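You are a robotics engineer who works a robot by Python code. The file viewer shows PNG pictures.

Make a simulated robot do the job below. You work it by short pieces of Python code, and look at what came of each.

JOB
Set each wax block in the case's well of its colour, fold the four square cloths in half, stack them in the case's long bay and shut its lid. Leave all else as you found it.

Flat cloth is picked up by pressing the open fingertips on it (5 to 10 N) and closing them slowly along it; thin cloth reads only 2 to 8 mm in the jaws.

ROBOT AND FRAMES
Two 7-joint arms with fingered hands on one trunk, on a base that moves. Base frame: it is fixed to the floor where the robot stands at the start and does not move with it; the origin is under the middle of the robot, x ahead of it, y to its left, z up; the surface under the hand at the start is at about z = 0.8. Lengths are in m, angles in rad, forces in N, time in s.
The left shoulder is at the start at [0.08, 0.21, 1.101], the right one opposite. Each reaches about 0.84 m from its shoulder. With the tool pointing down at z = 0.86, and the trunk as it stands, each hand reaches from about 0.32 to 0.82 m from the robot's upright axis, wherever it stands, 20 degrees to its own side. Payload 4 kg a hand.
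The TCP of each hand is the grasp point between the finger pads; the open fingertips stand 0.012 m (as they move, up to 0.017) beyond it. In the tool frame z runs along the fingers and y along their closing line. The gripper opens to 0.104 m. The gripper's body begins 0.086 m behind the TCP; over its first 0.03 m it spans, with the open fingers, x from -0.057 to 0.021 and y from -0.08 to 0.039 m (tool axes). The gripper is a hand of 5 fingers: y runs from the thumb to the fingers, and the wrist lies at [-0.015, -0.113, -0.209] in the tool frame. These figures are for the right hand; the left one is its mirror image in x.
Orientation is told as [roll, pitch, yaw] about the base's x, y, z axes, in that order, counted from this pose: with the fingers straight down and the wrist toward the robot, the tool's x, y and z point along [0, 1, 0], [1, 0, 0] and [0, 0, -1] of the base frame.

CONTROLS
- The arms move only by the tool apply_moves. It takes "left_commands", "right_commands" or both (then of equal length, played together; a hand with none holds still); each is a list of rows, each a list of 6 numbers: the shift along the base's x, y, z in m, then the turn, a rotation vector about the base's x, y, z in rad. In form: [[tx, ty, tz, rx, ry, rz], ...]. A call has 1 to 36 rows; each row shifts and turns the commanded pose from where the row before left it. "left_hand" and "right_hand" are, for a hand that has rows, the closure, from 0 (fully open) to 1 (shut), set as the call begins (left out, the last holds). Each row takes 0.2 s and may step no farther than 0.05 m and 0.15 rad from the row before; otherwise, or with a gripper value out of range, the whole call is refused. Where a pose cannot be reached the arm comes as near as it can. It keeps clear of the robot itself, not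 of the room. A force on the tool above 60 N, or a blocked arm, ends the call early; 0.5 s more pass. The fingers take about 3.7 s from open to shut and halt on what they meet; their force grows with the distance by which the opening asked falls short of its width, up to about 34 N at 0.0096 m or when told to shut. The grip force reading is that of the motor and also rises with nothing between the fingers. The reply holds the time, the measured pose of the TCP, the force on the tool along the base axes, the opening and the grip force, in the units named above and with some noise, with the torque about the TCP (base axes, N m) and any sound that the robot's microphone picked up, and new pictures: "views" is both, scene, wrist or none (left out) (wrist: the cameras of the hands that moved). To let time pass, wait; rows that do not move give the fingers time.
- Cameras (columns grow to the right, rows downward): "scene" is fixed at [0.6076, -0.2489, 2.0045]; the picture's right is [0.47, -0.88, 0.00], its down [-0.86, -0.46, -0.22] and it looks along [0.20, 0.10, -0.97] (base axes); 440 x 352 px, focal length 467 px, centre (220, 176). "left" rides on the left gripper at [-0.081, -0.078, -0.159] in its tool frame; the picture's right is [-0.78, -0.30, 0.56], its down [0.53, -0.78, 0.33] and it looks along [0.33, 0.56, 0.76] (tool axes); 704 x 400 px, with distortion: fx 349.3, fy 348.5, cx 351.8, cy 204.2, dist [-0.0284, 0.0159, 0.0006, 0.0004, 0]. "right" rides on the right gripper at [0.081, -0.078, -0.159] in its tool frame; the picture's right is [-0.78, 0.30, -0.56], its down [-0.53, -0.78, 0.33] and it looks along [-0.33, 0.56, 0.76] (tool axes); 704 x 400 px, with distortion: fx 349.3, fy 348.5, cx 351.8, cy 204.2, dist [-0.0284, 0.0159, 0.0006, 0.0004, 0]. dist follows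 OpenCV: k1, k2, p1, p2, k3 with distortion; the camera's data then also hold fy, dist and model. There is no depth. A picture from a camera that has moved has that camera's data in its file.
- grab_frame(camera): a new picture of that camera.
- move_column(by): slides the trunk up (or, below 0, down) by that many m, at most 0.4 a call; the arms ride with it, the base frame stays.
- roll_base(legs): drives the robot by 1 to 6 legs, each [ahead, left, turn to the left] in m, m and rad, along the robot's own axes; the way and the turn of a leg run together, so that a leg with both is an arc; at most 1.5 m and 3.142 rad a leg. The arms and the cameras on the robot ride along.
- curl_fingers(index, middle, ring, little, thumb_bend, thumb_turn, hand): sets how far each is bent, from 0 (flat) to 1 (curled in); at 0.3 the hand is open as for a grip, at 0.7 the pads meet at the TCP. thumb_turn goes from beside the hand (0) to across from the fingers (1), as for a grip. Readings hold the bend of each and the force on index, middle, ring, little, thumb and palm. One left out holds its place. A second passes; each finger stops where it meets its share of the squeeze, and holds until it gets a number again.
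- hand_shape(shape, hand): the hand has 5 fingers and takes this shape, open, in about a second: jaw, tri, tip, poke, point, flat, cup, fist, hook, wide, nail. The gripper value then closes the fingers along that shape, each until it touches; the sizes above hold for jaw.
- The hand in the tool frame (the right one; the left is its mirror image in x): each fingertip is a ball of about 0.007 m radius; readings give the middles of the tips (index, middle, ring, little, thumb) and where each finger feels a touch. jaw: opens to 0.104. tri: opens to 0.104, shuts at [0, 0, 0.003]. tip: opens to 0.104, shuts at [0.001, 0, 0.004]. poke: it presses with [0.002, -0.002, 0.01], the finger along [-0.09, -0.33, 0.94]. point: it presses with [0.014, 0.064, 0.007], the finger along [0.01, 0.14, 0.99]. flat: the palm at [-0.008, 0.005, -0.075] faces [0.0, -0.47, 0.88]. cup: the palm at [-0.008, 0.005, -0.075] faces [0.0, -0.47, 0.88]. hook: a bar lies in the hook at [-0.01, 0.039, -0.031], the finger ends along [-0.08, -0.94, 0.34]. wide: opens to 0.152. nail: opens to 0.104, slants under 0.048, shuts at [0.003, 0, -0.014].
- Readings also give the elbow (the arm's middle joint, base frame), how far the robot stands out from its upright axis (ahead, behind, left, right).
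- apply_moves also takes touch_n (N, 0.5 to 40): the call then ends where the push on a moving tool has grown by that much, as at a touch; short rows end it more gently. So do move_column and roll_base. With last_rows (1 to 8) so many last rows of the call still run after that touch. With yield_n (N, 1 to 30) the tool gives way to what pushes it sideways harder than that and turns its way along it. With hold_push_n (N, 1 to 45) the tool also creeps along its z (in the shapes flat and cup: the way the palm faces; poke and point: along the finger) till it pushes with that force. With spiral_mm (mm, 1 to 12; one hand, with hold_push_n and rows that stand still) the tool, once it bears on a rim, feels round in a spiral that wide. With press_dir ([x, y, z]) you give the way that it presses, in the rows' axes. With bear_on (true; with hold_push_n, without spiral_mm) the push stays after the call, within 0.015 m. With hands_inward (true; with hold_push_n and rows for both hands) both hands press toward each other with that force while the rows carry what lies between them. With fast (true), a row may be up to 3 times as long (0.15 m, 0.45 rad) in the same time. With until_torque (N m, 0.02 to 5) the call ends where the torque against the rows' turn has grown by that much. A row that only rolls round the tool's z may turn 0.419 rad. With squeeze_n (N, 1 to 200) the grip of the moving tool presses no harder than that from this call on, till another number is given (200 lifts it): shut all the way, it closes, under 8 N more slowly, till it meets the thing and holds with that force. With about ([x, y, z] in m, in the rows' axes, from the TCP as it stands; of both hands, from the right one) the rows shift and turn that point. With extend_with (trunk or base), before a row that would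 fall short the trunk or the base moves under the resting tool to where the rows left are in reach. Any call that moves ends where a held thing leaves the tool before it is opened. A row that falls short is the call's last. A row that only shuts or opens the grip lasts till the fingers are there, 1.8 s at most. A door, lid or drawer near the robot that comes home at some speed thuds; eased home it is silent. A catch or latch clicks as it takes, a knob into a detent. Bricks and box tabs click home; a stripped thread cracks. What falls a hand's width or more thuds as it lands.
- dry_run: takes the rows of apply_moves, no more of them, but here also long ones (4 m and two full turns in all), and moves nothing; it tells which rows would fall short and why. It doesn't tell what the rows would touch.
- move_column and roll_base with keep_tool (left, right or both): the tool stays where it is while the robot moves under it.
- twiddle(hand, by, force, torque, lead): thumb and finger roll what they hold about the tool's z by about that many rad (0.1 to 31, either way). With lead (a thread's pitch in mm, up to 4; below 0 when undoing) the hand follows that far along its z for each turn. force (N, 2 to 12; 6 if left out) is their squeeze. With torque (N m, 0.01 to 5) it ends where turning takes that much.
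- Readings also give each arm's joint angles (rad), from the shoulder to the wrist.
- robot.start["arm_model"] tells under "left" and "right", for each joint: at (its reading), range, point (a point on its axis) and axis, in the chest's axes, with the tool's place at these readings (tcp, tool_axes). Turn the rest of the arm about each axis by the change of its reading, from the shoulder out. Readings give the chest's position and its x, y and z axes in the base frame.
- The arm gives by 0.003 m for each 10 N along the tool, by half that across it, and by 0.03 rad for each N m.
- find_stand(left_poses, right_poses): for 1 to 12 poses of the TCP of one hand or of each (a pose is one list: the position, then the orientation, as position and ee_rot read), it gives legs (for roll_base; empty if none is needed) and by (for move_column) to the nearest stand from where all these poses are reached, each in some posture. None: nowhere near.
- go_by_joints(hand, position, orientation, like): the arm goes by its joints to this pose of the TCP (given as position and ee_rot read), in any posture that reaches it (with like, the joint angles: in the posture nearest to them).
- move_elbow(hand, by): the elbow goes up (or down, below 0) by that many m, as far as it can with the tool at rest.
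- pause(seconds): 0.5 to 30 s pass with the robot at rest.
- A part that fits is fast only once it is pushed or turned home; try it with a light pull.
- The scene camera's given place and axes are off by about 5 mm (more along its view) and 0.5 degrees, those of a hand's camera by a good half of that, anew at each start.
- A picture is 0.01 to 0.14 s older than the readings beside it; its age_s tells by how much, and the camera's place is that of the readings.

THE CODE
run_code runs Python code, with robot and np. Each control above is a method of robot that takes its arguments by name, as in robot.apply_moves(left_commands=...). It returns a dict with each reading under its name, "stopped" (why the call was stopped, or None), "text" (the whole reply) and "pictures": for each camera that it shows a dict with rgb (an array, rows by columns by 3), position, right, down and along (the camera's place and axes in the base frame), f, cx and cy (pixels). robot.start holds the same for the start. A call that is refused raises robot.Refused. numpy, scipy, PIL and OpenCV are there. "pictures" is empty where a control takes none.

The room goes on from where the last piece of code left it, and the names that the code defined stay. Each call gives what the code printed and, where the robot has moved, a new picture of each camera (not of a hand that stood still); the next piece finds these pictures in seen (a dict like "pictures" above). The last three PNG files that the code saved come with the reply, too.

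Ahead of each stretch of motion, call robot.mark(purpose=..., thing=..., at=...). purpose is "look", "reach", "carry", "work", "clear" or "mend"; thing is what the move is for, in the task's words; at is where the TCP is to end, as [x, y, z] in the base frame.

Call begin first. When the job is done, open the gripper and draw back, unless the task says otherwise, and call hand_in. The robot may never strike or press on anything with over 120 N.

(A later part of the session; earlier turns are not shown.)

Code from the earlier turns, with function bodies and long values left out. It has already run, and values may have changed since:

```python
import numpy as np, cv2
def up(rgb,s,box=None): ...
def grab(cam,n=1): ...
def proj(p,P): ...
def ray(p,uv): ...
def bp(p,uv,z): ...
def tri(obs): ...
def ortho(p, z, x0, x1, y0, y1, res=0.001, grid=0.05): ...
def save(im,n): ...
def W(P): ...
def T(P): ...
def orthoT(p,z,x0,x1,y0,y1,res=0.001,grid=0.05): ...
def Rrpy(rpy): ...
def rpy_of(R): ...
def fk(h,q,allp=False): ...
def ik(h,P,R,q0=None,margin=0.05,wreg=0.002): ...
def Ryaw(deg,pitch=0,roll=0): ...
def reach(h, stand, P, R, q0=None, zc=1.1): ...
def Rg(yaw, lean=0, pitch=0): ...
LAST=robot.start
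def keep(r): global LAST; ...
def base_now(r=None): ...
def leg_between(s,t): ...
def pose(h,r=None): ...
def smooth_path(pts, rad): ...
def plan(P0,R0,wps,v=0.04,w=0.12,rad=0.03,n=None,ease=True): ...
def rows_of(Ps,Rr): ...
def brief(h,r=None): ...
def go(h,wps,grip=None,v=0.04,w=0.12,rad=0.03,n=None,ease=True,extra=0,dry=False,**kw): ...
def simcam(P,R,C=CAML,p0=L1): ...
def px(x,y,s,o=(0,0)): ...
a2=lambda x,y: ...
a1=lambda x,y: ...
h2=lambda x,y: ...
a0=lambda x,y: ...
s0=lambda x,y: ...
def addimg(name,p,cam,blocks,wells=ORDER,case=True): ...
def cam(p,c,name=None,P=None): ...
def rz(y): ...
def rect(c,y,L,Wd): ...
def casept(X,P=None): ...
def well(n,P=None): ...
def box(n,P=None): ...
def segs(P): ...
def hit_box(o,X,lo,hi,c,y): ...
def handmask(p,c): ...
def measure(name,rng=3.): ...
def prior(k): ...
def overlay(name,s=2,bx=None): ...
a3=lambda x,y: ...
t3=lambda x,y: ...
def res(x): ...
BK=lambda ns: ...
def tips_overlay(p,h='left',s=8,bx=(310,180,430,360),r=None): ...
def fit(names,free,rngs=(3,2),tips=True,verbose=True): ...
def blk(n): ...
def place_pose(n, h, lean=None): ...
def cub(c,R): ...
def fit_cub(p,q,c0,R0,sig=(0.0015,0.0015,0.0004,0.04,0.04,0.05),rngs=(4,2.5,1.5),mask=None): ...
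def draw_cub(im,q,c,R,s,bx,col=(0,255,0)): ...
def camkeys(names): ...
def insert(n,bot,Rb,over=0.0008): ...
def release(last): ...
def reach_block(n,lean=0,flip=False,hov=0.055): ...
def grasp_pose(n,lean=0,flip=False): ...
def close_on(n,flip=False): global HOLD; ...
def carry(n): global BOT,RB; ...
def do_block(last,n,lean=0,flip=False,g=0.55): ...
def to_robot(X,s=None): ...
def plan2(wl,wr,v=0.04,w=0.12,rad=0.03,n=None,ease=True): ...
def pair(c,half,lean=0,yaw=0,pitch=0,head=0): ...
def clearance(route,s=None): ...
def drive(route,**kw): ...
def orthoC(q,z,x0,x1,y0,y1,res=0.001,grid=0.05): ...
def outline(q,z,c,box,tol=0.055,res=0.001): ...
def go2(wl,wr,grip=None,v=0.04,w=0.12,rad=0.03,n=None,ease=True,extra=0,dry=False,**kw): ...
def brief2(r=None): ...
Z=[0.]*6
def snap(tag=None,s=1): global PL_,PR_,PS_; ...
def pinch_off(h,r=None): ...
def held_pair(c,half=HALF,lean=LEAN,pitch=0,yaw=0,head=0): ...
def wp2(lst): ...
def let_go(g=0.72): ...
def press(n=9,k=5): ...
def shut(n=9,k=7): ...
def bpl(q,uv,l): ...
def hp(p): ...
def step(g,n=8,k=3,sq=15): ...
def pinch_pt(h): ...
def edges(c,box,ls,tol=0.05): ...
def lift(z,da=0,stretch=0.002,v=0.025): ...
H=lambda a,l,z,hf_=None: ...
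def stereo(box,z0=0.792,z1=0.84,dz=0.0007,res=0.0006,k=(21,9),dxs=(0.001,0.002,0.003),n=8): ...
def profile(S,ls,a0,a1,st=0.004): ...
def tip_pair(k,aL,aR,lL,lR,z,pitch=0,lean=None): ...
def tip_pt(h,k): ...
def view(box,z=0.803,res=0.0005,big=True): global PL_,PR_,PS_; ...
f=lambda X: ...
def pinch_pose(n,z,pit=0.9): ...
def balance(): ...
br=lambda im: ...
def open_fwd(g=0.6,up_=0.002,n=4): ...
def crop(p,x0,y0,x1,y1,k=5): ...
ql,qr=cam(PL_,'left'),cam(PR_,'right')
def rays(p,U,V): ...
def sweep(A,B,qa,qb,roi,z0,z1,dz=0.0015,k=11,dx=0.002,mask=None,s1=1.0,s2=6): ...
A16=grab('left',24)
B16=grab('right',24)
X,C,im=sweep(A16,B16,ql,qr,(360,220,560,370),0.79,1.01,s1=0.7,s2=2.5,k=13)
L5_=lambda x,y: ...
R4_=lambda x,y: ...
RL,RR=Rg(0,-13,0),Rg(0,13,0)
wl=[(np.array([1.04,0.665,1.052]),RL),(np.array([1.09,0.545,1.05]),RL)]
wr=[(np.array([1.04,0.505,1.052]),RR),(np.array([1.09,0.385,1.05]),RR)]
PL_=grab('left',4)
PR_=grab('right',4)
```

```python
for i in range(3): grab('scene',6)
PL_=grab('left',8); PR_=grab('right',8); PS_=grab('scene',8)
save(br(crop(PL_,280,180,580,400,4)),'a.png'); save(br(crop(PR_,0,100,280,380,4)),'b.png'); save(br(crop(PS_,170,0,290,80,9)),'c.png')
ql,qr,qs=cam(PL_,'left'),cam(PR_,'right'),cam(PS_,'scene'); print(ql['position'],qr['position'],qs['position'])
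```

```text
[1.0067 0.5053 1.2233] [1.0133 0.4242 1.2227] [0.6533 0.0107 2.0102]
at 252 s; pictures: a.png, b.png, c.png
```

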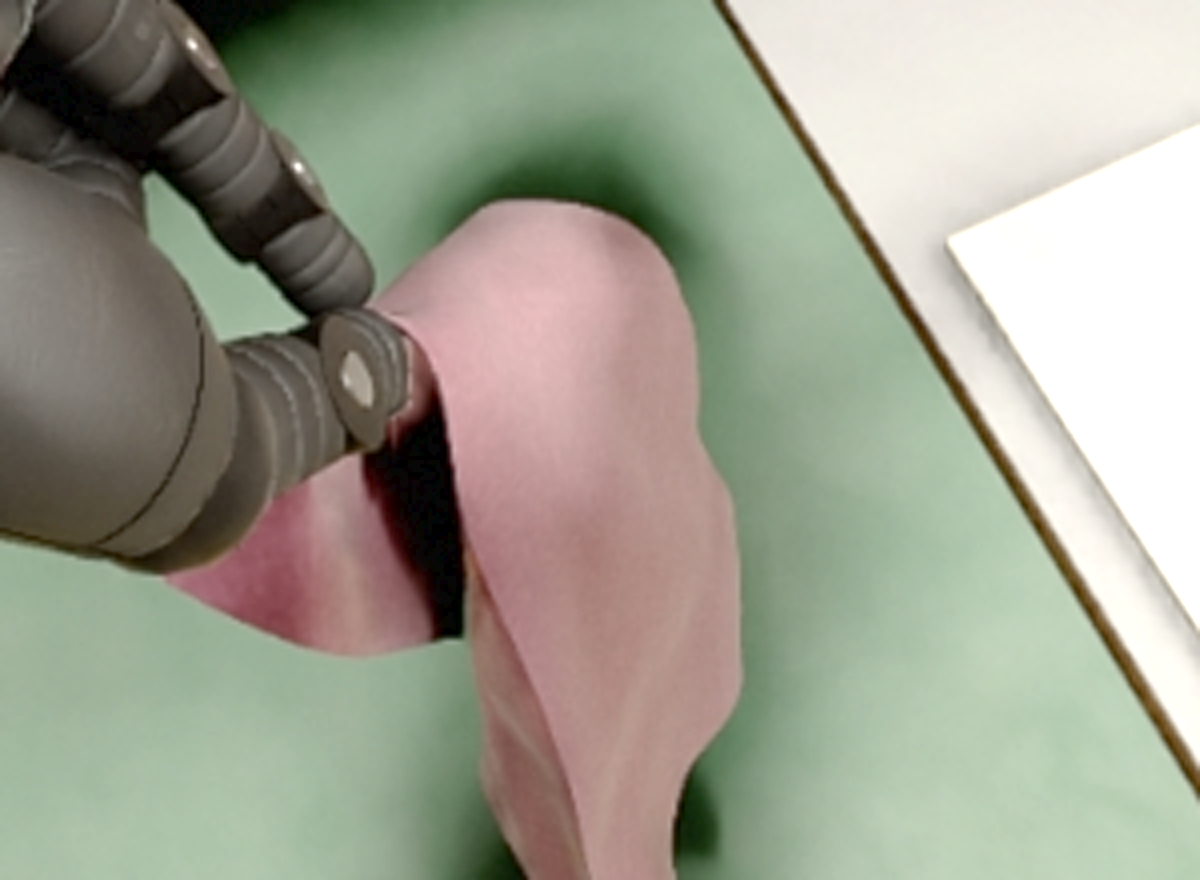

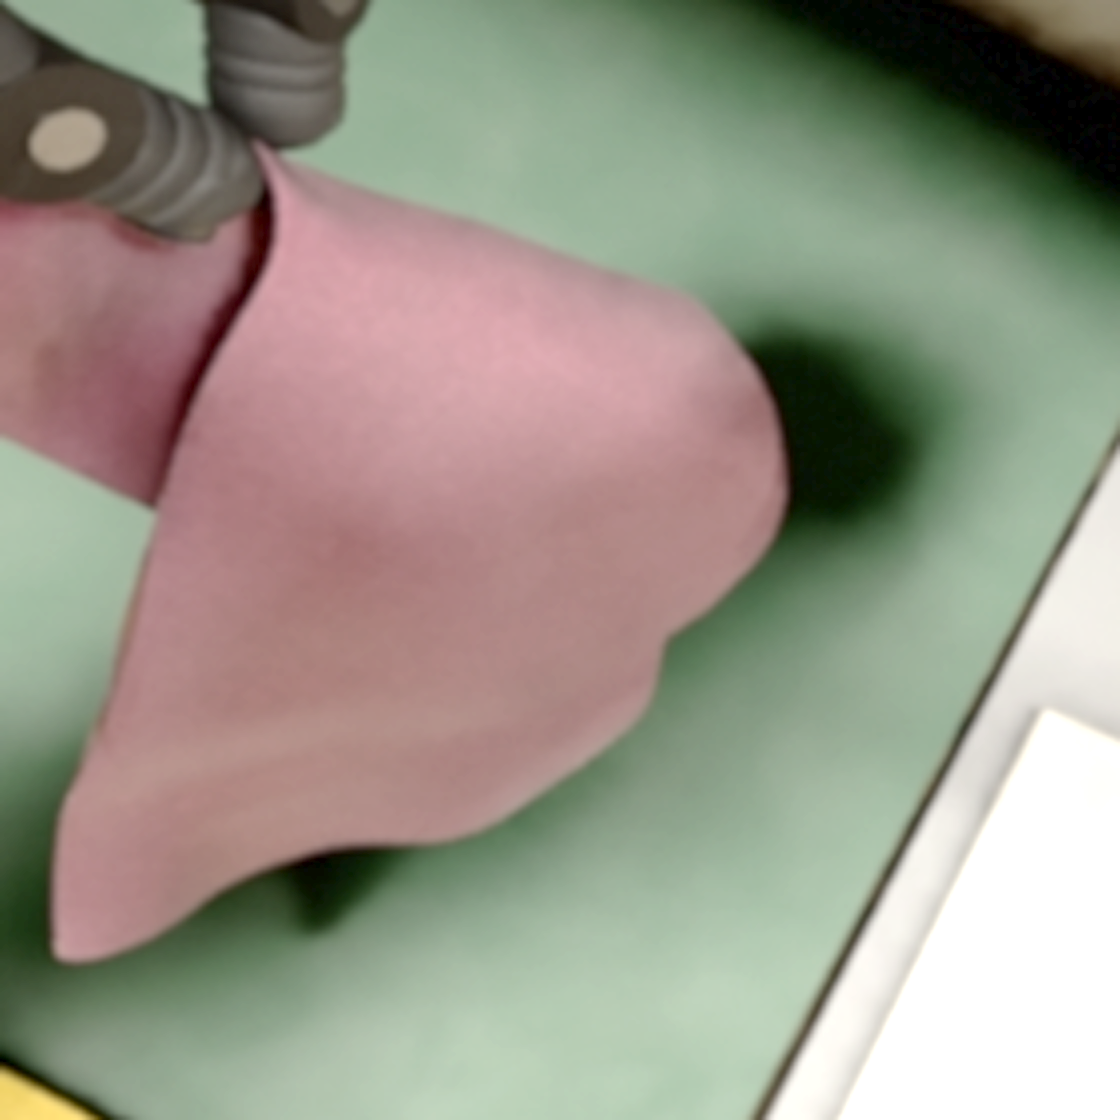

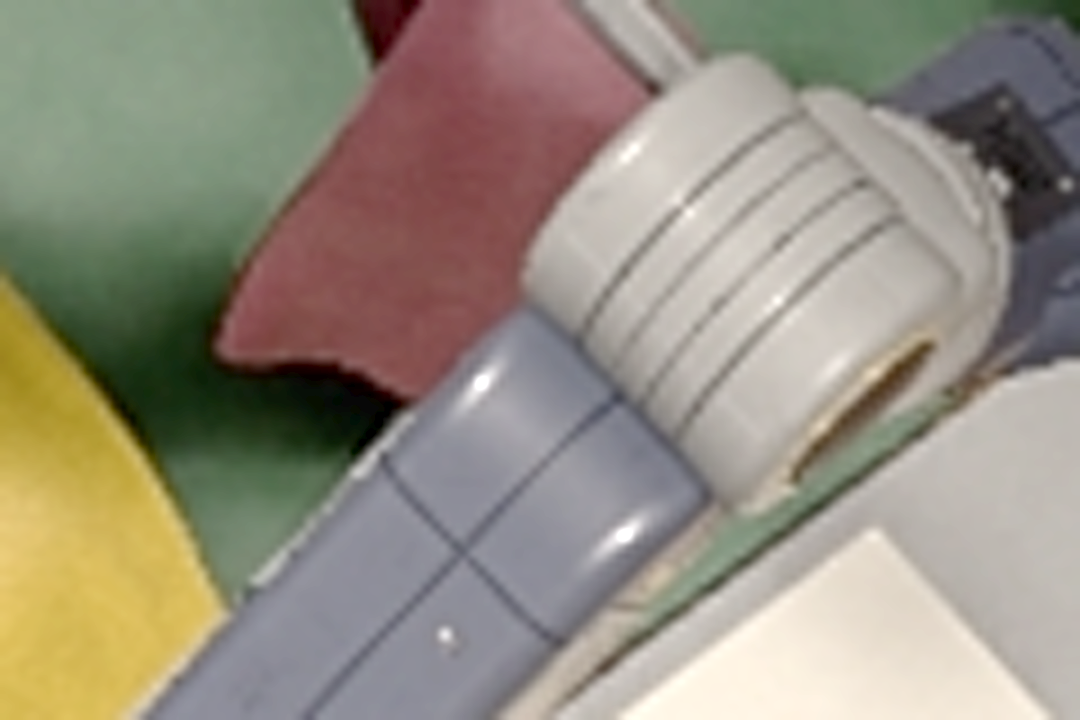

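```python
def curve3(qa,pa,qb,pb,dx=0.002):
    pb=np.array(pb,float); t=np.linspace(0,len(pb)-1,400); PB=np.stack([np.interp(t,np.arange(len(pb)),pb[:,i]) for i in(0,1)],1)
    qb=dict(qb); qb['position']=np.array(qb['position'])-[dx,0,0]; out=[]
    for u in pa:
        rs=[tri([(qa,u),(qb,v)]) for v in PB]; e=[np.linalg.norm(r[1][0])+np.linalg.norm(r[1][1]) for r in rs]; i=int(np.argmin(e)); out.append(rs[i][0]); print(np.round(u,1),np.round(PB[i],1),np.round(rs[i][0],4),round(e[i],1))
    return np.array(out)
Lc=[(280+x/4,180+y/4) for x,y in [(410,328),(437,375),(452,450),(466,530),(485,590),(520,660),(548,730),(572,800),(590,875)]]
Rc=[(x/4,100+y/4) for x,y in [(255,145),(278,200),(272,260),(215,360),(165,480),(130,630),(90,760),(60,820),(52,900),(60,958)]]
E=curve3(ql,Lc,qr,Rc)
tipE=tri([(qr,(15,339.5)),(qs,(194.2,39.1))]); print(tipE, pinch_pt('left'))
Sc=[(170+x/9,y/9) for x,y in [(425,0),(378,75),(320,150),(265,225),(235,290),(218,352)]]
E2=curve3(qr,Rc[3:],qs,Sc,0)
P0=pinch_pt('left'); print(np.cumsum(np.linalg.norm(np.diff(np.vstack([P0,E,tipE[0]]),axis=0),axis=1)))
for nm,a,b in [('far lobe',(500,203),(685,293)),('notch',(698,440),(668,638)),('k',(733,510),(645,705)),('k2',(742,690),(450,843))]:
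    print(nm,tri([(ql,(280+a[0]/4,180+a[1]/4)),(qr,(b[0]/4,100+b[1]/4))]))
```

```text
[382.5 262. ] [ 69.3 151.9] [1.0859 0.5352 1.0399] 0.0
[389.2 273.8] [ 66.6 167.4] [1.081  0.5354 1.0317] 0.0
[393.  292.5] [ 56.3 185.5] [1.074  0.5394 1.0195] 0.0
[396.5 312.5] [ 47.3 205.6] [1.067  0.5449 1.0021] 0.0
[401.2 327.5] [ 40.9 221.4] [1.0604 0.5478 0.9899] 0.4
[410. 345.] [ 35.8 243.4] [1.0511 0.5493 0.9741] 0.0
[417.  362.5] [ 30.4 264.3] [1.0419 0.5525 0.955 ] 0.2
[423. 380.] [ 24.3 284.1] [1.0321 0.5567 0.9341] 0.2
[427.5 398.8] [ 15.7 303.5] [1.0209 0.5629 0.9108] 0.2
(array([1.0025, 0.5657, 0.8627]), [array([1.7, 0.2]), array([-0.3, -0.3])]) [1.0891 0.5435 1.0475]
[ 53.8 190. ] [217.2   0. ] [1.0963 0.5817 0.9377] 5.5
[ 41.2 220. ] [215.7   2.4] [1.0597 0.5392 1.0068] 0.0
[ 32.5 257.5] [208.   13.5] [1.049  0.5586 0.9464] 0.0
[ 22.5 290. ] [199.2  25.5] [1.034  0.5814 0.8761] 0.0
[ 15. 305.] [198.6  26.8] [1.0222 0.567  0.9008] 0.0
[ 13. 325.] [196.   32.6] [1.0106 0.5648 0.887 ] 0.0
[ 15.  339.5] [194.7  37.3] [1.0027 0.5611 0.8768] 0.0
[0.0116 0.0212 0.0358 0.0554 0.0695 0.0879 0.1094 0.1328 0.1594 0.211 ]
far lobe (array([1.144 , 0.5217, 0.9493]), [array([-0.8, -1.4]), array([-0.8,  1.5])])
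notch (array([1.1036, 0.5067, 0.8597]), [array([-0.2, -0.4]), array([-0.2,  0.4])])
k (array([1.0903, 0.5068, 0.8394]), [array([-0.8, -1.5]), array([-0.9,  1.6])])
k2 (array([1.0473, 0.5237, 0.8488]), [array([0.4, 0.7]), array([ 0.4, -0.8])])
at 252 s; pictures: none, as the robot has not moved
```

```python
from scipy.spatial.transform import Rotation as Rot
d=np.array([-0.42,0.11,-0.90]); d/=np.linalg.norm(d)
Cp=np.array([1.0235,0.5615,0.9165])
def Rair(yaw):
    x=-d; z=np.array([0.905,0,-0.425]); z-=x*(z@x); z/=np.linalg.norm(z); z=Rot.from_rotvec(x*np.radians(yaw)).apply(z); return np.stack([x,np.cross(z,x),z],1)
P,R=pose('right'); print(np.round(R,2))
for yaw in (0,12):
    Ra=Rair(yaw); Rm=(Rot.from_rotvec(0.55*Rot.from_matrix(Ra@R.T).as_rotvec())*Rot.from_matrix(R)).as_matrix()
    print(np.round(Ra,2), np.degrees(Rot.from_matrix(Ra@R.T).magnitude()))
    go('right',[(np.array([0.975,0.45,0.98]),Rm),(Cp-0.055*Ra[:,2]+[0,-0.005,0],Ra),(Cp+0.012*Ra[:,2],Ra)],v=0.035,w=0.14,dry=True)
print(LAST['right_joints'] if 'right_joints' in LAST else [k for k in LAST if 'right' in k])
print([j['range'] for j in robot.start['arm_model']['right']['joints']] if 'joints' in robot.start['arm_model']['right'] else robot.start['arm_model']['right'].keys())
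```

```text
[[-0.    1.    0.  ]
 [ 0.97  0.    0.23]
 [ 0.23  0.   -0.97]]
[[ 0.42 -0.05  0.91]
 [-0.11 -0.99 -0.  ]
 [ 0.9  -0.1  -0.42]] 105.7472548237878
17 every row is in reach
right fingertips at the last pose, as now bent (base frame): [[1.162, 0.083, 0.907], [1.132, 0.135, 0.925], [1.121, 0.145, 0.913], [1.112, 0.151, 0.906], [1.188, 0.14, 0.913]]
[[ 0.42  0.14  0.9 ]
 [-0.11 -0.97  0.21]
 [ 0.9  -0.19 -0.39]] 99.67878315176327
16 every row is in reach
right fingertips at the last pose, as now bent (base frame): [[1.169, 0.085, 0.905], [1.129, 0.129, 0.924], [1.116, 0.137, 0.912], [1.106, 0.142, 0.905], [1.184, 0.145, 0.917]]
['right_position', 'right_ee_rot', 'right_ft_force', 'right_ft_torque', 'right_opening', 'right_grip_force', 'right_shape', 'right_bend', 'right_finger forces', 'right_fingertips', 'right_joint angles', 'right_elbow', "right joints allow a turn about the tool's z of"]
dict_keys(['at', 'range', 'point', 'axis', 'slides', 'tcp', 'tool_axes'])
at 252 s; pictures: scene
```

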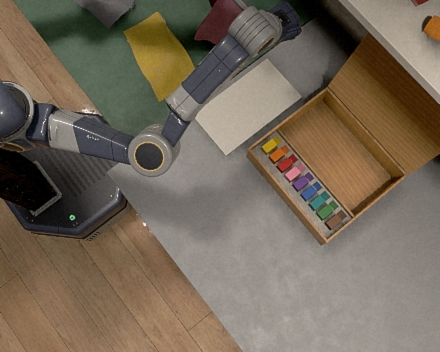

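```python
Ra=Rair(6); P,R=pose('right'); Rm=(Rot.from_rotvec(0.55*Rot.from_matrix(Ra@R.T).as_rotvec())*Rot.from_matrix(R)).as_matrix()
print(T(np.array(LAST['right_elbow'])))
robot.mark(purpose="mend",thing="pink cloth (take its fold again)",at=W(Cp+0.015*Ra[:,2]).tolist())
r=go('right',[(np.array([0.97,0.45,0.985]),Rm),(Cp-0.06*Ra[:,2]+[0,-0.01,0],Ra),(Cp-0.028*Ra[:,2],Ra)],v=0.035,w=0.14,grip=0.48,extra=1)
print(T(np.array(LAST['right_elbow'])))
PL_=grab('left',5); PR_=grab('right',5); ql,qr=cam(PL_,'left'),cam(PR_,'right')
save(br(crop(PL_,280,180,580,400,4)),'a.png'); save(br(up(PR_['rgb'],2)),'b.png')
```

```text
[0.7114 0.3074 1.103 ]
right t=256.0 P [0.9835 0.5475 0.9387] rpy [ 65.5   8.  -87.1] F [ 1.4 -0.4  4.6] open 0.0538 grip 0.0 ff [0.0, 0.0, 0.0, 0.0, 0.0, 0.0] stop stopped in row 16 (right hand): the arm was blocked (forearm on something outside); the commanded pose is now the measured one
   >> right joints allow a turn about the tool's z of: [0.698, -2.443]
   >> the right forearm leant on something, up to 23 N
   >> stops so far: 1
   >> stopped in row 16 (right hand): the arm was blocked (forearm on something outside); the commanded pose is now the measured one
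[0.6685 0.4087 0.872 ]
at 257 s; pictures: scene, right, a.png, b.png
```

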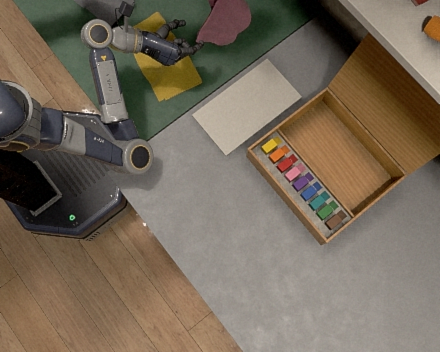

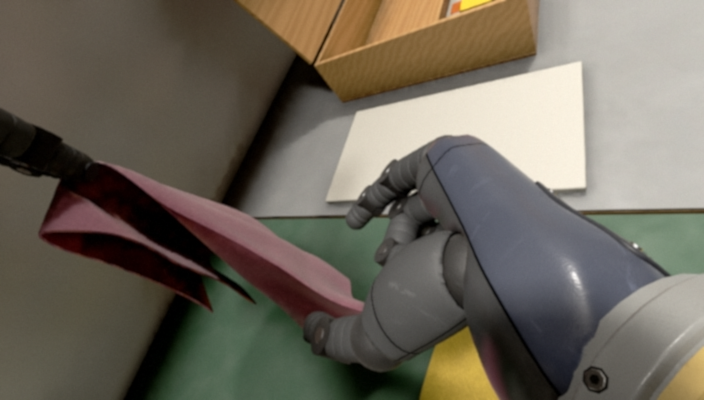

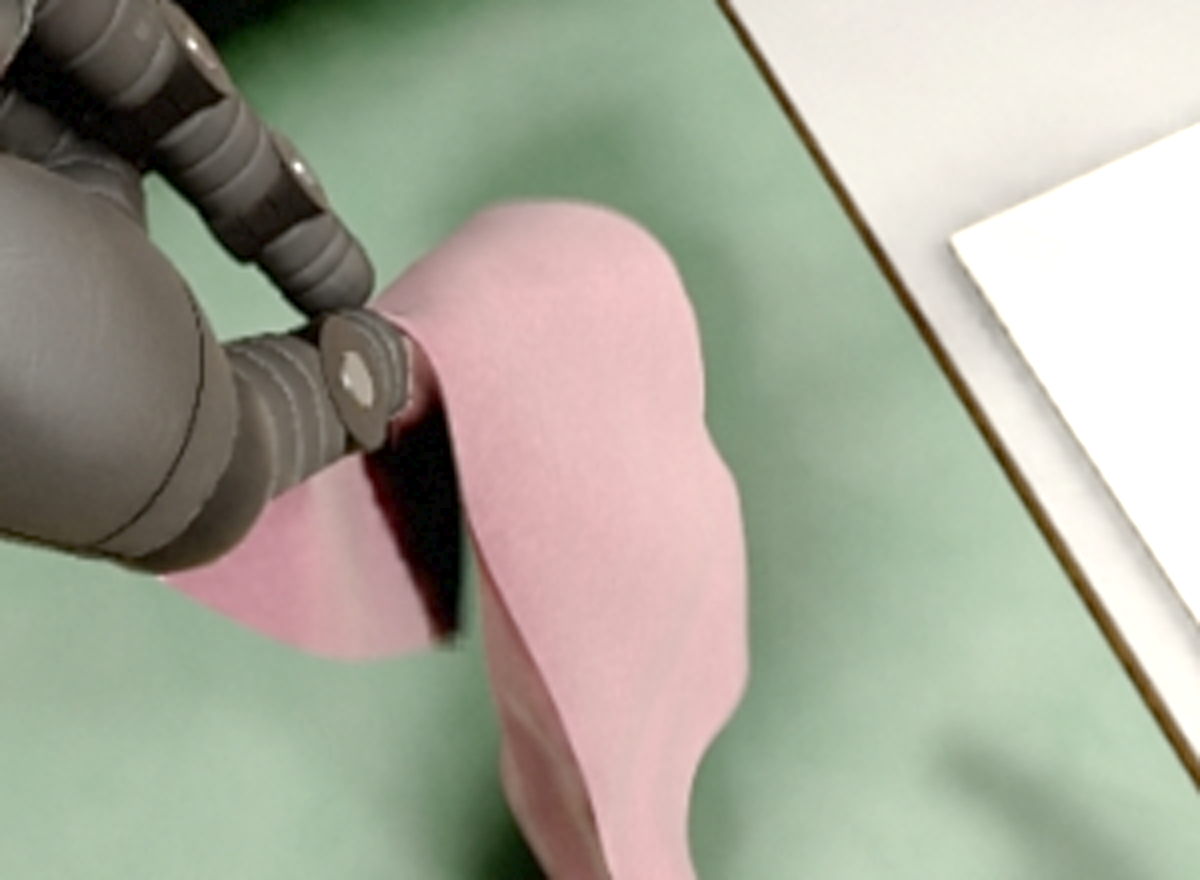

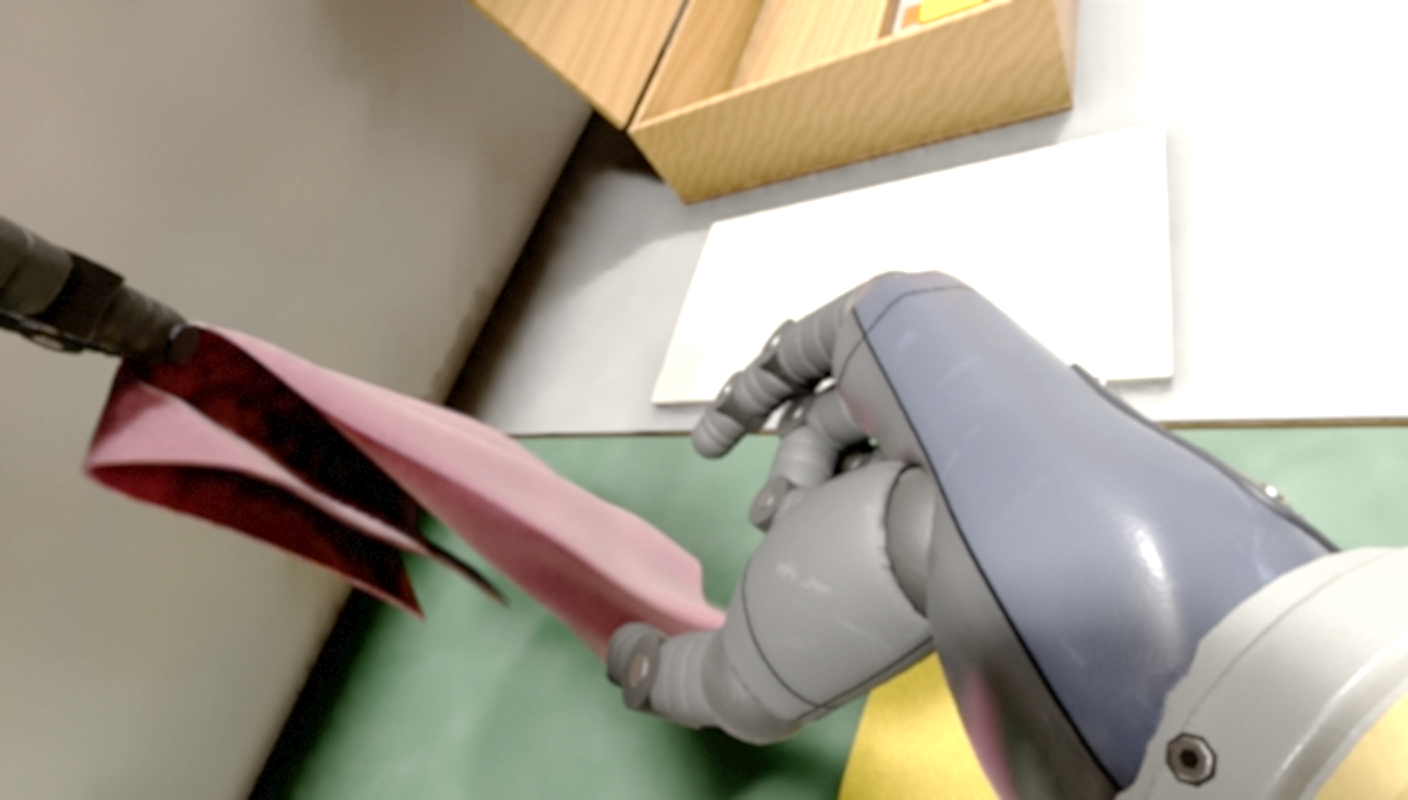

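```python
robot.mark(purpose="mend",thing="right elbow (clear of the table)",at=LAST['right_position'])
r=keep(robot.move_elbow(hand='right',by=0.12)); brief('right'); print(T(np.array(LAST['right_elbow'])), LAST['right_joint angles']); print(robot.start['arm_model']['right']['range'])
print([x for x in r['text'].split('\n') if 'elbow' in x or 'leant' in x])
PL_=grab('left',5); PR_=grab('right',5); ql,qr=cam(PL_,'left'),cam(PR_,'right')
save(br(crop(PL_,280,180,580,400,4)),'a.png'); save(br(crop(PR_,120,170,400,370,5)),'b.png')
```

```text
right t=258.4 P [0.9838 0.5469 0.9386] rpy [ 65.6   8.  -87.1] F [ 2.  -0.   4.8] open 0.0538 grip 0.1 ff [0.1, 0.0, 0.0, 0.1, 0.0, 0.0] stop None
   >> stops so far: 1
[0.7208 0.3494 0.979 ] [0.689, 1.159, -1.614, 2.018, 0.007, -1.932, 3.0]
[[-1.8675, 1.8675], [-1.15192, 2.16421], [-2.56563, 2.56563], [0.03491, 2.56563], [-2.86234, 2.86234], [-2.00713, 2.00713], [-3.00197, 3.00197]]
['left_elbow: [1.043, 0.453, 1.16]', 'right_elbow: [0.8, 0.04, 0.979]']
at 259 s; pictures: scene, a.png, b.png
```

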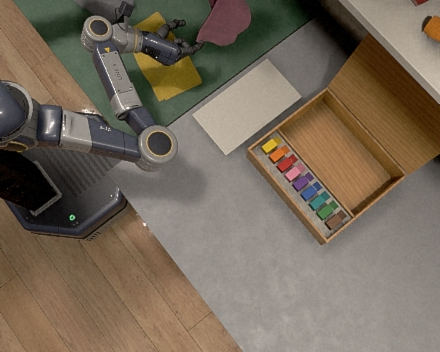

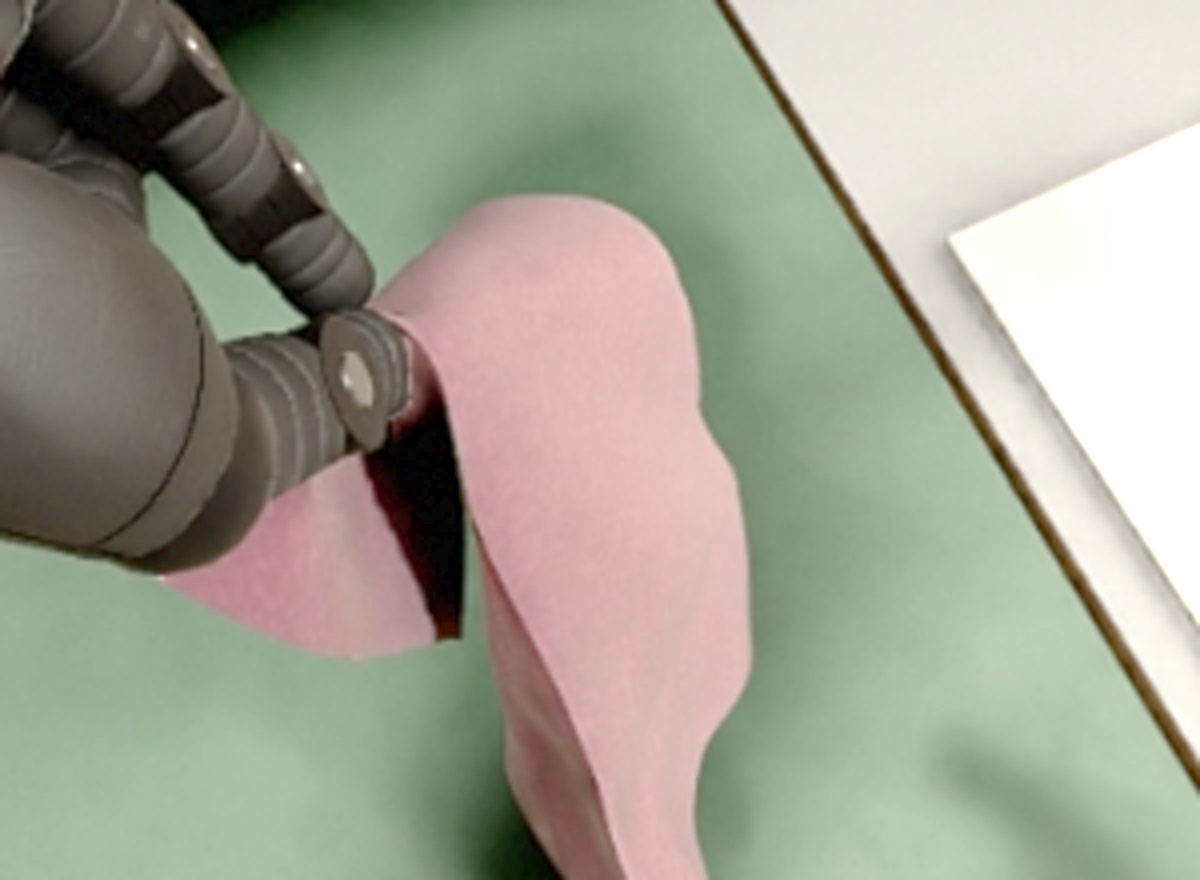

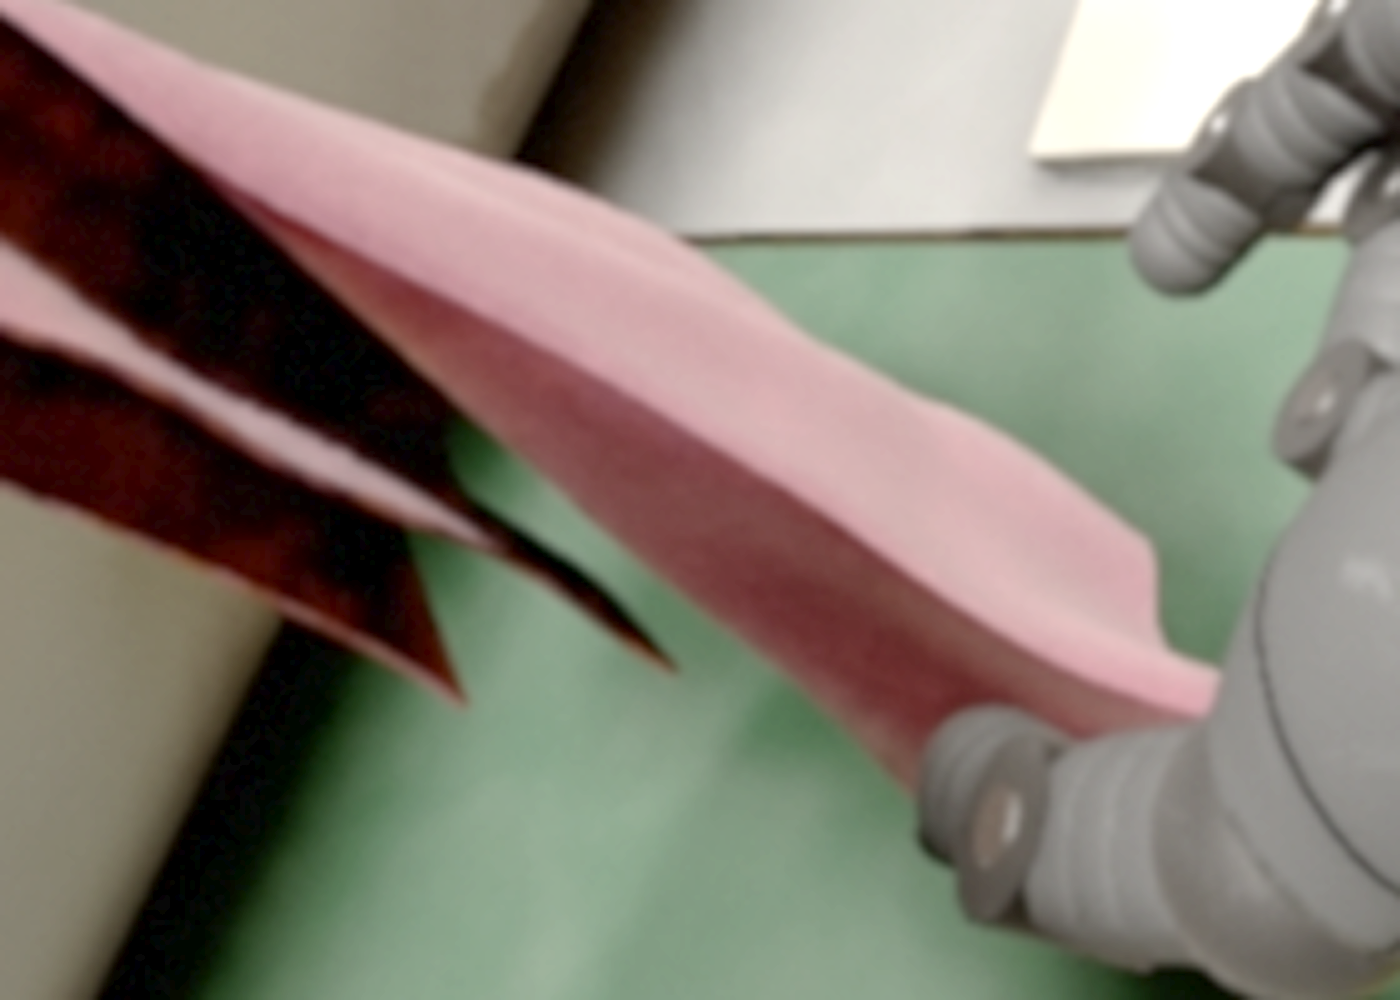

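```python
for i in range(2): grab('scene',6)
PL_=grab('left',8); PR_=grab('right',8); ql,qr=cam(PL_,'left'),cam(PR_,'right')
A=br(crop(PL_,280,180,580,400,4)); B=br(crop(PR_,120,170,400,370,5))
Lc=[(280+x/4,180+y/4) for x,y in [(455,450),(472,520),(500,590),(540,660),(574,730),(600,800),(622,875)]]
Rc=[(120+x/5,170+y/5) for x,y in [(0,15),(200,175),(400,282),(600,378),(800,495),(950,610),(1100,685),(1215,715)]]
E=curve3(ql,Lc,qr,Rc,0.0)
P,R=pose('right'); print(np.round((E-P)@R,4)); print(np.linalg.norm(E-pinch_pt('left'),axis=1)); print(LAST['right_fingertips'][::4])
for u in Lc: cv2.circle(A,(int((u[0]-280)*4),int((u[1]-180)*4)),3,(0,0,255),-1)
for u in Rc: cv2.circle(B,(int((u[0]-120)*5),int((u[1]-170)*5)),3,(0,0,255),-1)
save(A,'a.png'); save(B,'b.png')
```

```text
[393.8 292.5] [126.3 178.1] [1.0713 0.5385 1.0262] 0.0
[398. 310.] [160. 205.] [1.0668 0.5434 1.0058] 0.0
[405.  327.5] [185.3 218.5] [1.0582 0.5454 0.9933] 0.0
[415. 345.] [219.6 235.8] [1.0496 0.5466 0.9741] 0.0
[423.5 362.5] [249.8 251.3] [1.0399 0.5484 0.9571] 0.0
[430. 380.] [279.3 268.6] [1.0298 0.5515 0.9392] 0.0
[435.5 398.8] [317.9 295.9] [1.0187 0.5577 0.9095] 0.0
[[ 0.1166  0.0004  0.0426]
 [ 0.0957 -0.0018  0.0473]
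 [ 0.0807 -0.0024  0.0449]
 [ 0.0596 -0.0014  0.0451]
 [ 0.04   -0.0013  0.0434]
 [ 0.0193 -0.0024  0.0419]
 [-0.0128 -0.0049  0.0446]]
[0.0279 0.047  0.062  0.083  0.1027 0.1234 0.1552]
[[-0.0004, 0.0338, 0.0036], [-0.0004, -0.0344, 0.0025]]
at 259 s; pictures: a.png, b.png
```

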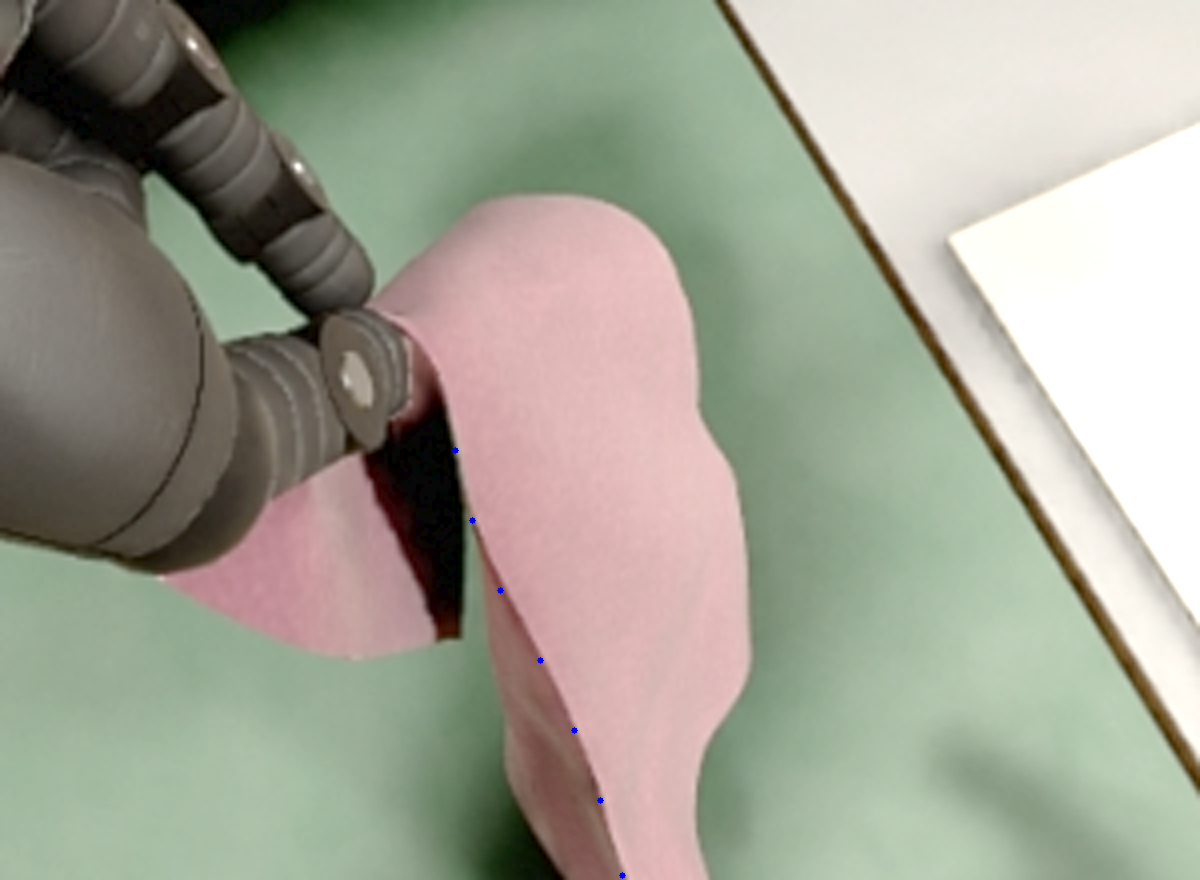

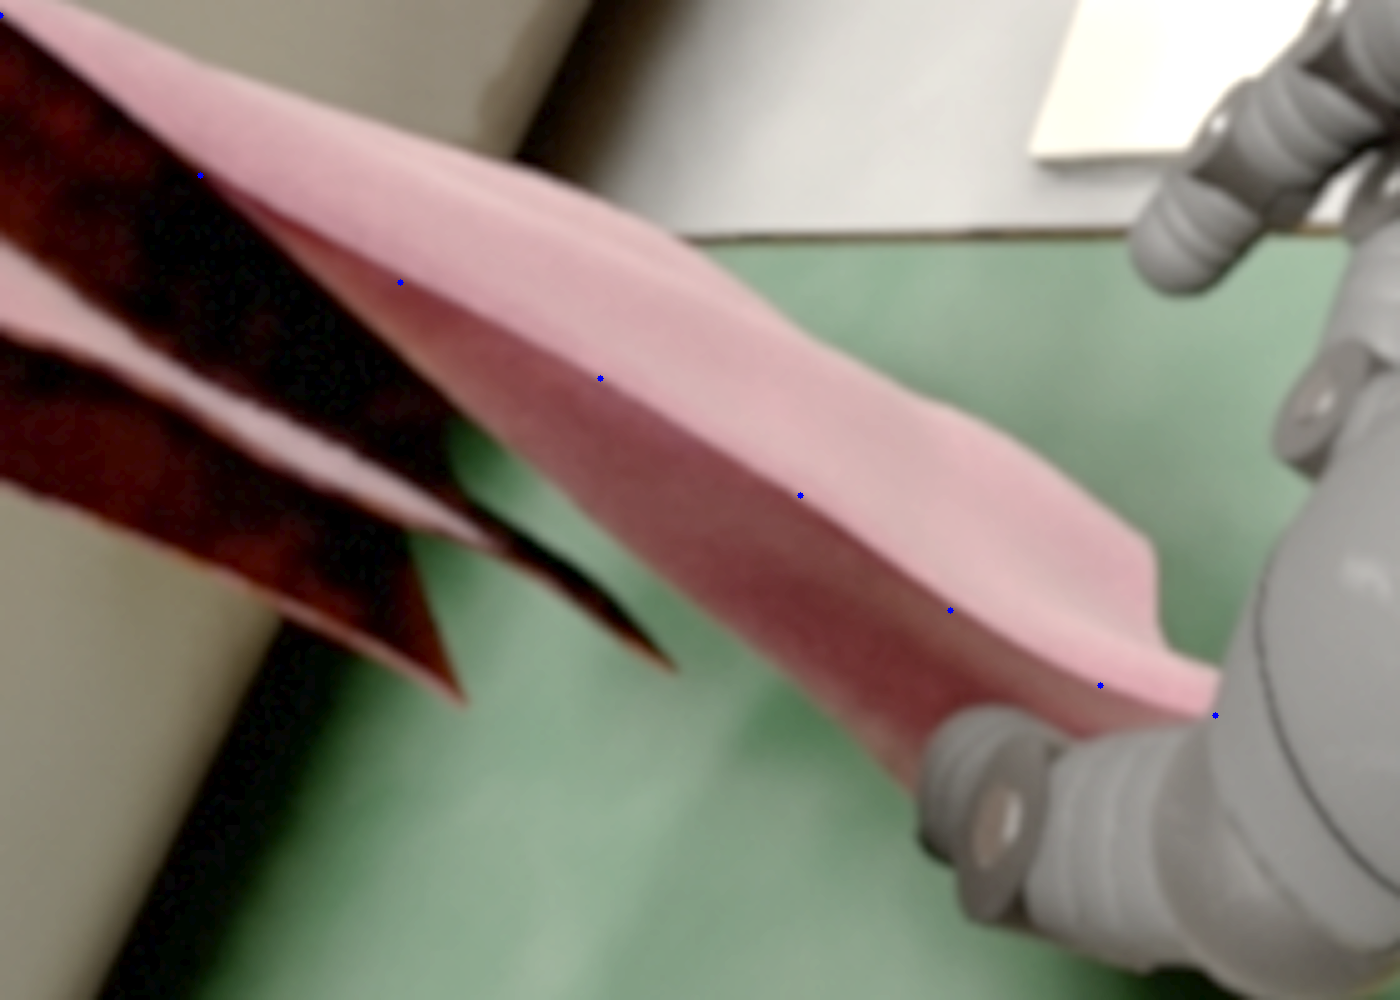

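```python
P,R=pose('right'); dv=R@np.array([0.012,0.004,-0.057]); PLh,RLh=pose('left'); print(dv)
robot.mark(purpose="mend",thing="pink cloth (take its fold again)",at=W(PLh+dv).tolist())
r=go('left',[(PLh+dv,None)],v=0.008,extra=4)
for i in range(2): grab('scene',6)
PL_=grab('left',6); PR_=grab('right',6); ql,qr=cam(PL_,'left'),cam(PR_,'right')
B=br(up(PR_['rgb'],2))
for p in list(E+dv)+[pinch_pt('right')]:
    u=proj(qr,p); cv2.circle(B,(int(u[0]*2),int(u[1]*2)),3,(0,0,255),-1)
save(br(crop(PL_,280,180,580,400,4)),'a.png'); save(B,'b.png')
```

```text
[-0.0465 -0.0111  0.0336]
left t=261.9 P [1.0444 0.5348 1.083 ] rpy [-13.2  -0.1   0. ] F [-2.1 -2.1  2.8] open 0.0042 grip 7.3 ff [0.0, 0.1, 0.1, 0.1, 0.1, 0.1] stop None
   >> left joints allow a turn about the tool's z of: [1.222, 0.0]
   >> stops so far: 1
at 264 s; pictures: scene, left, a.png, b.png
```

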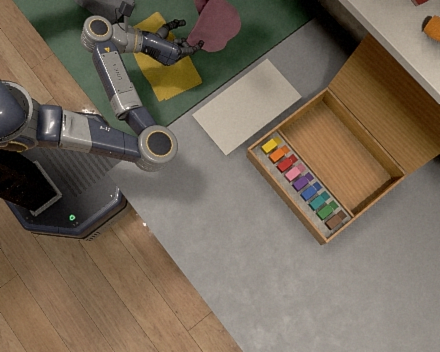

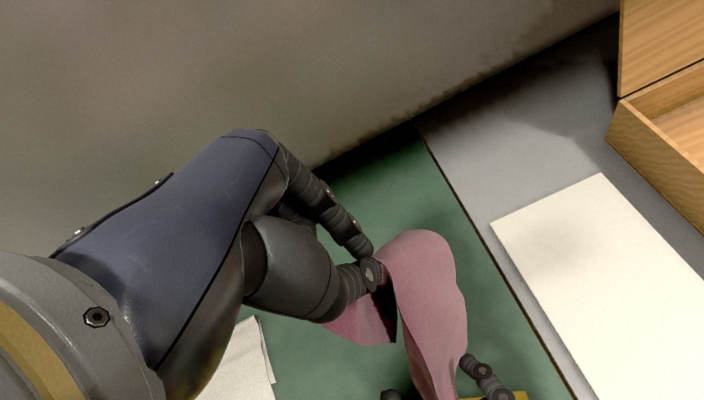

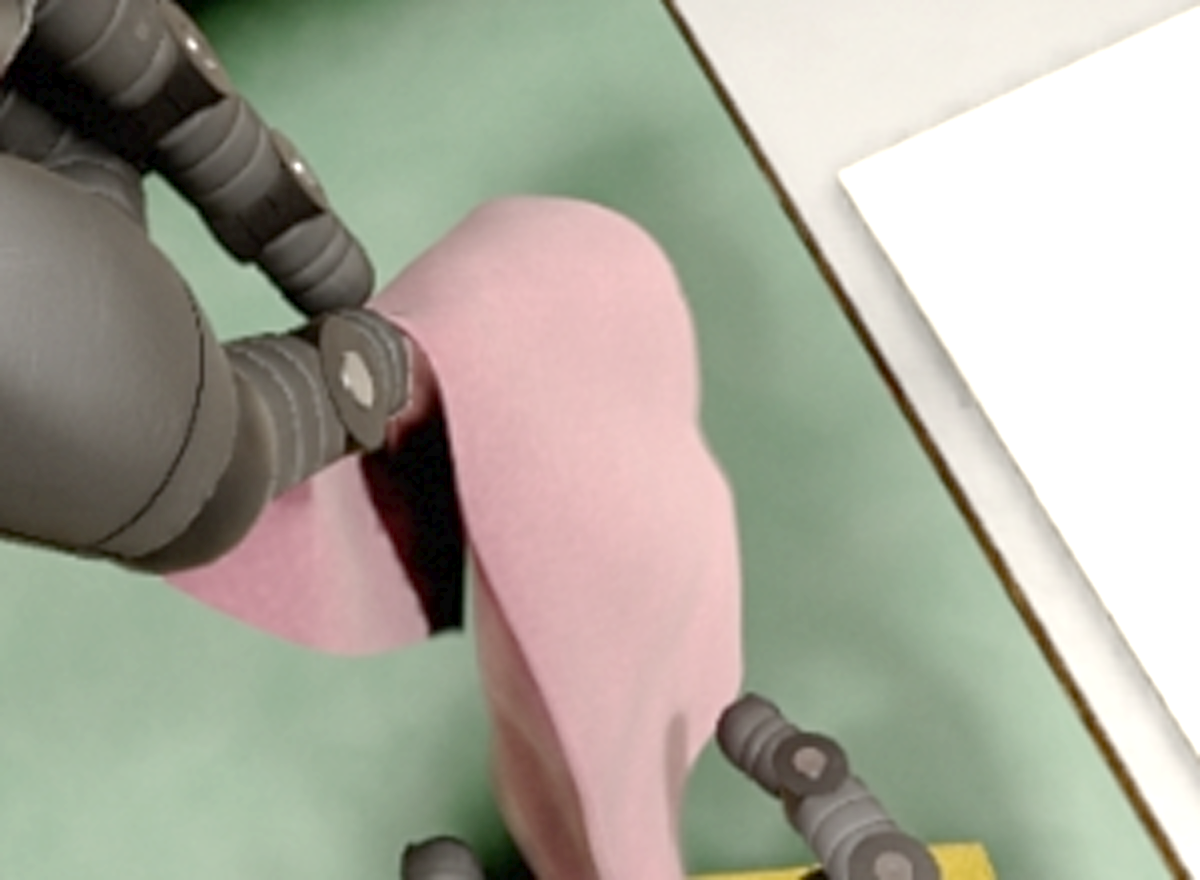

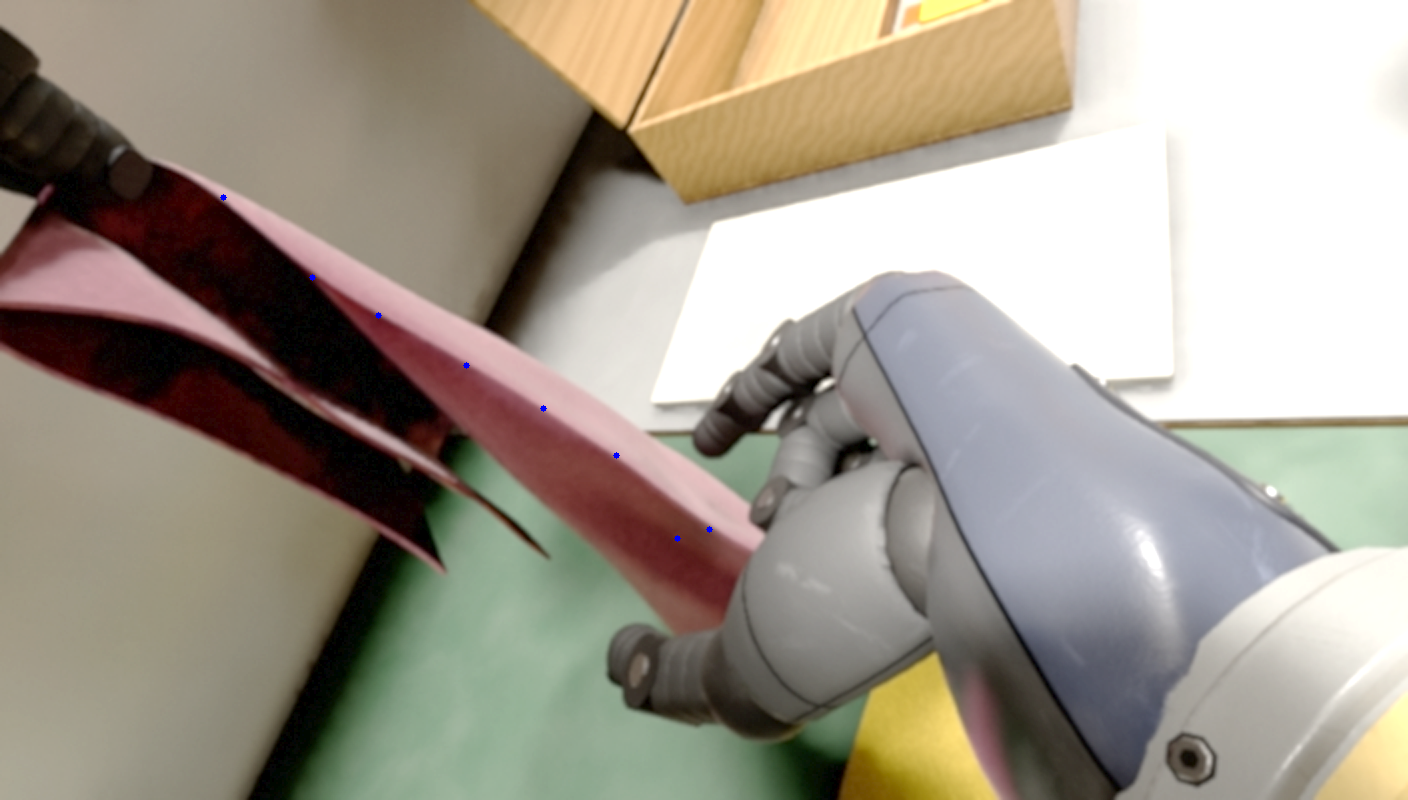

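```python
r=keep(robot.apply_moves(right_commands=[Z]*4,right_hand=1.0,squeeze_n=15)); brief2(); print(T(np.array(LAST['right_elbow'])),LAST['right_fingertips'][::4])
PL_=grab('left',4); PR_=grab('right',4)
save(br(crop(PL_,280,180,580,400,4)),'a.png'); save(br(up(PR_['rgb'],2)),'b.png')
```

```text
left t=267.7 P [1.0442 0.5347 1.0832] rpy [-13.2  -0.1   0.1] F [-2.  -2.2  2.7] open 0.0042 grip 6.9 ff [0.0, 0.0, 0.0, 0.0, 0.0, 0.0]
right t=267.7 P [0.9837 0.5471 0.9384] rpy [ 65.4   8.  -87.1] F [ 1.7 -0.2  4.8] open 0.0 grip 15.0 ff [0.0, 0.0, 0.1, 0.1, 0.0, 0.0]
   >> stops so far: 1
[0.7204 0.3503 0.978 ] [[0.0019, 0.0036, 0.004], [-0.0012, -0.0101, 0.0039]]
at 268 s; pictures: scene, right, a.png, b.png
```

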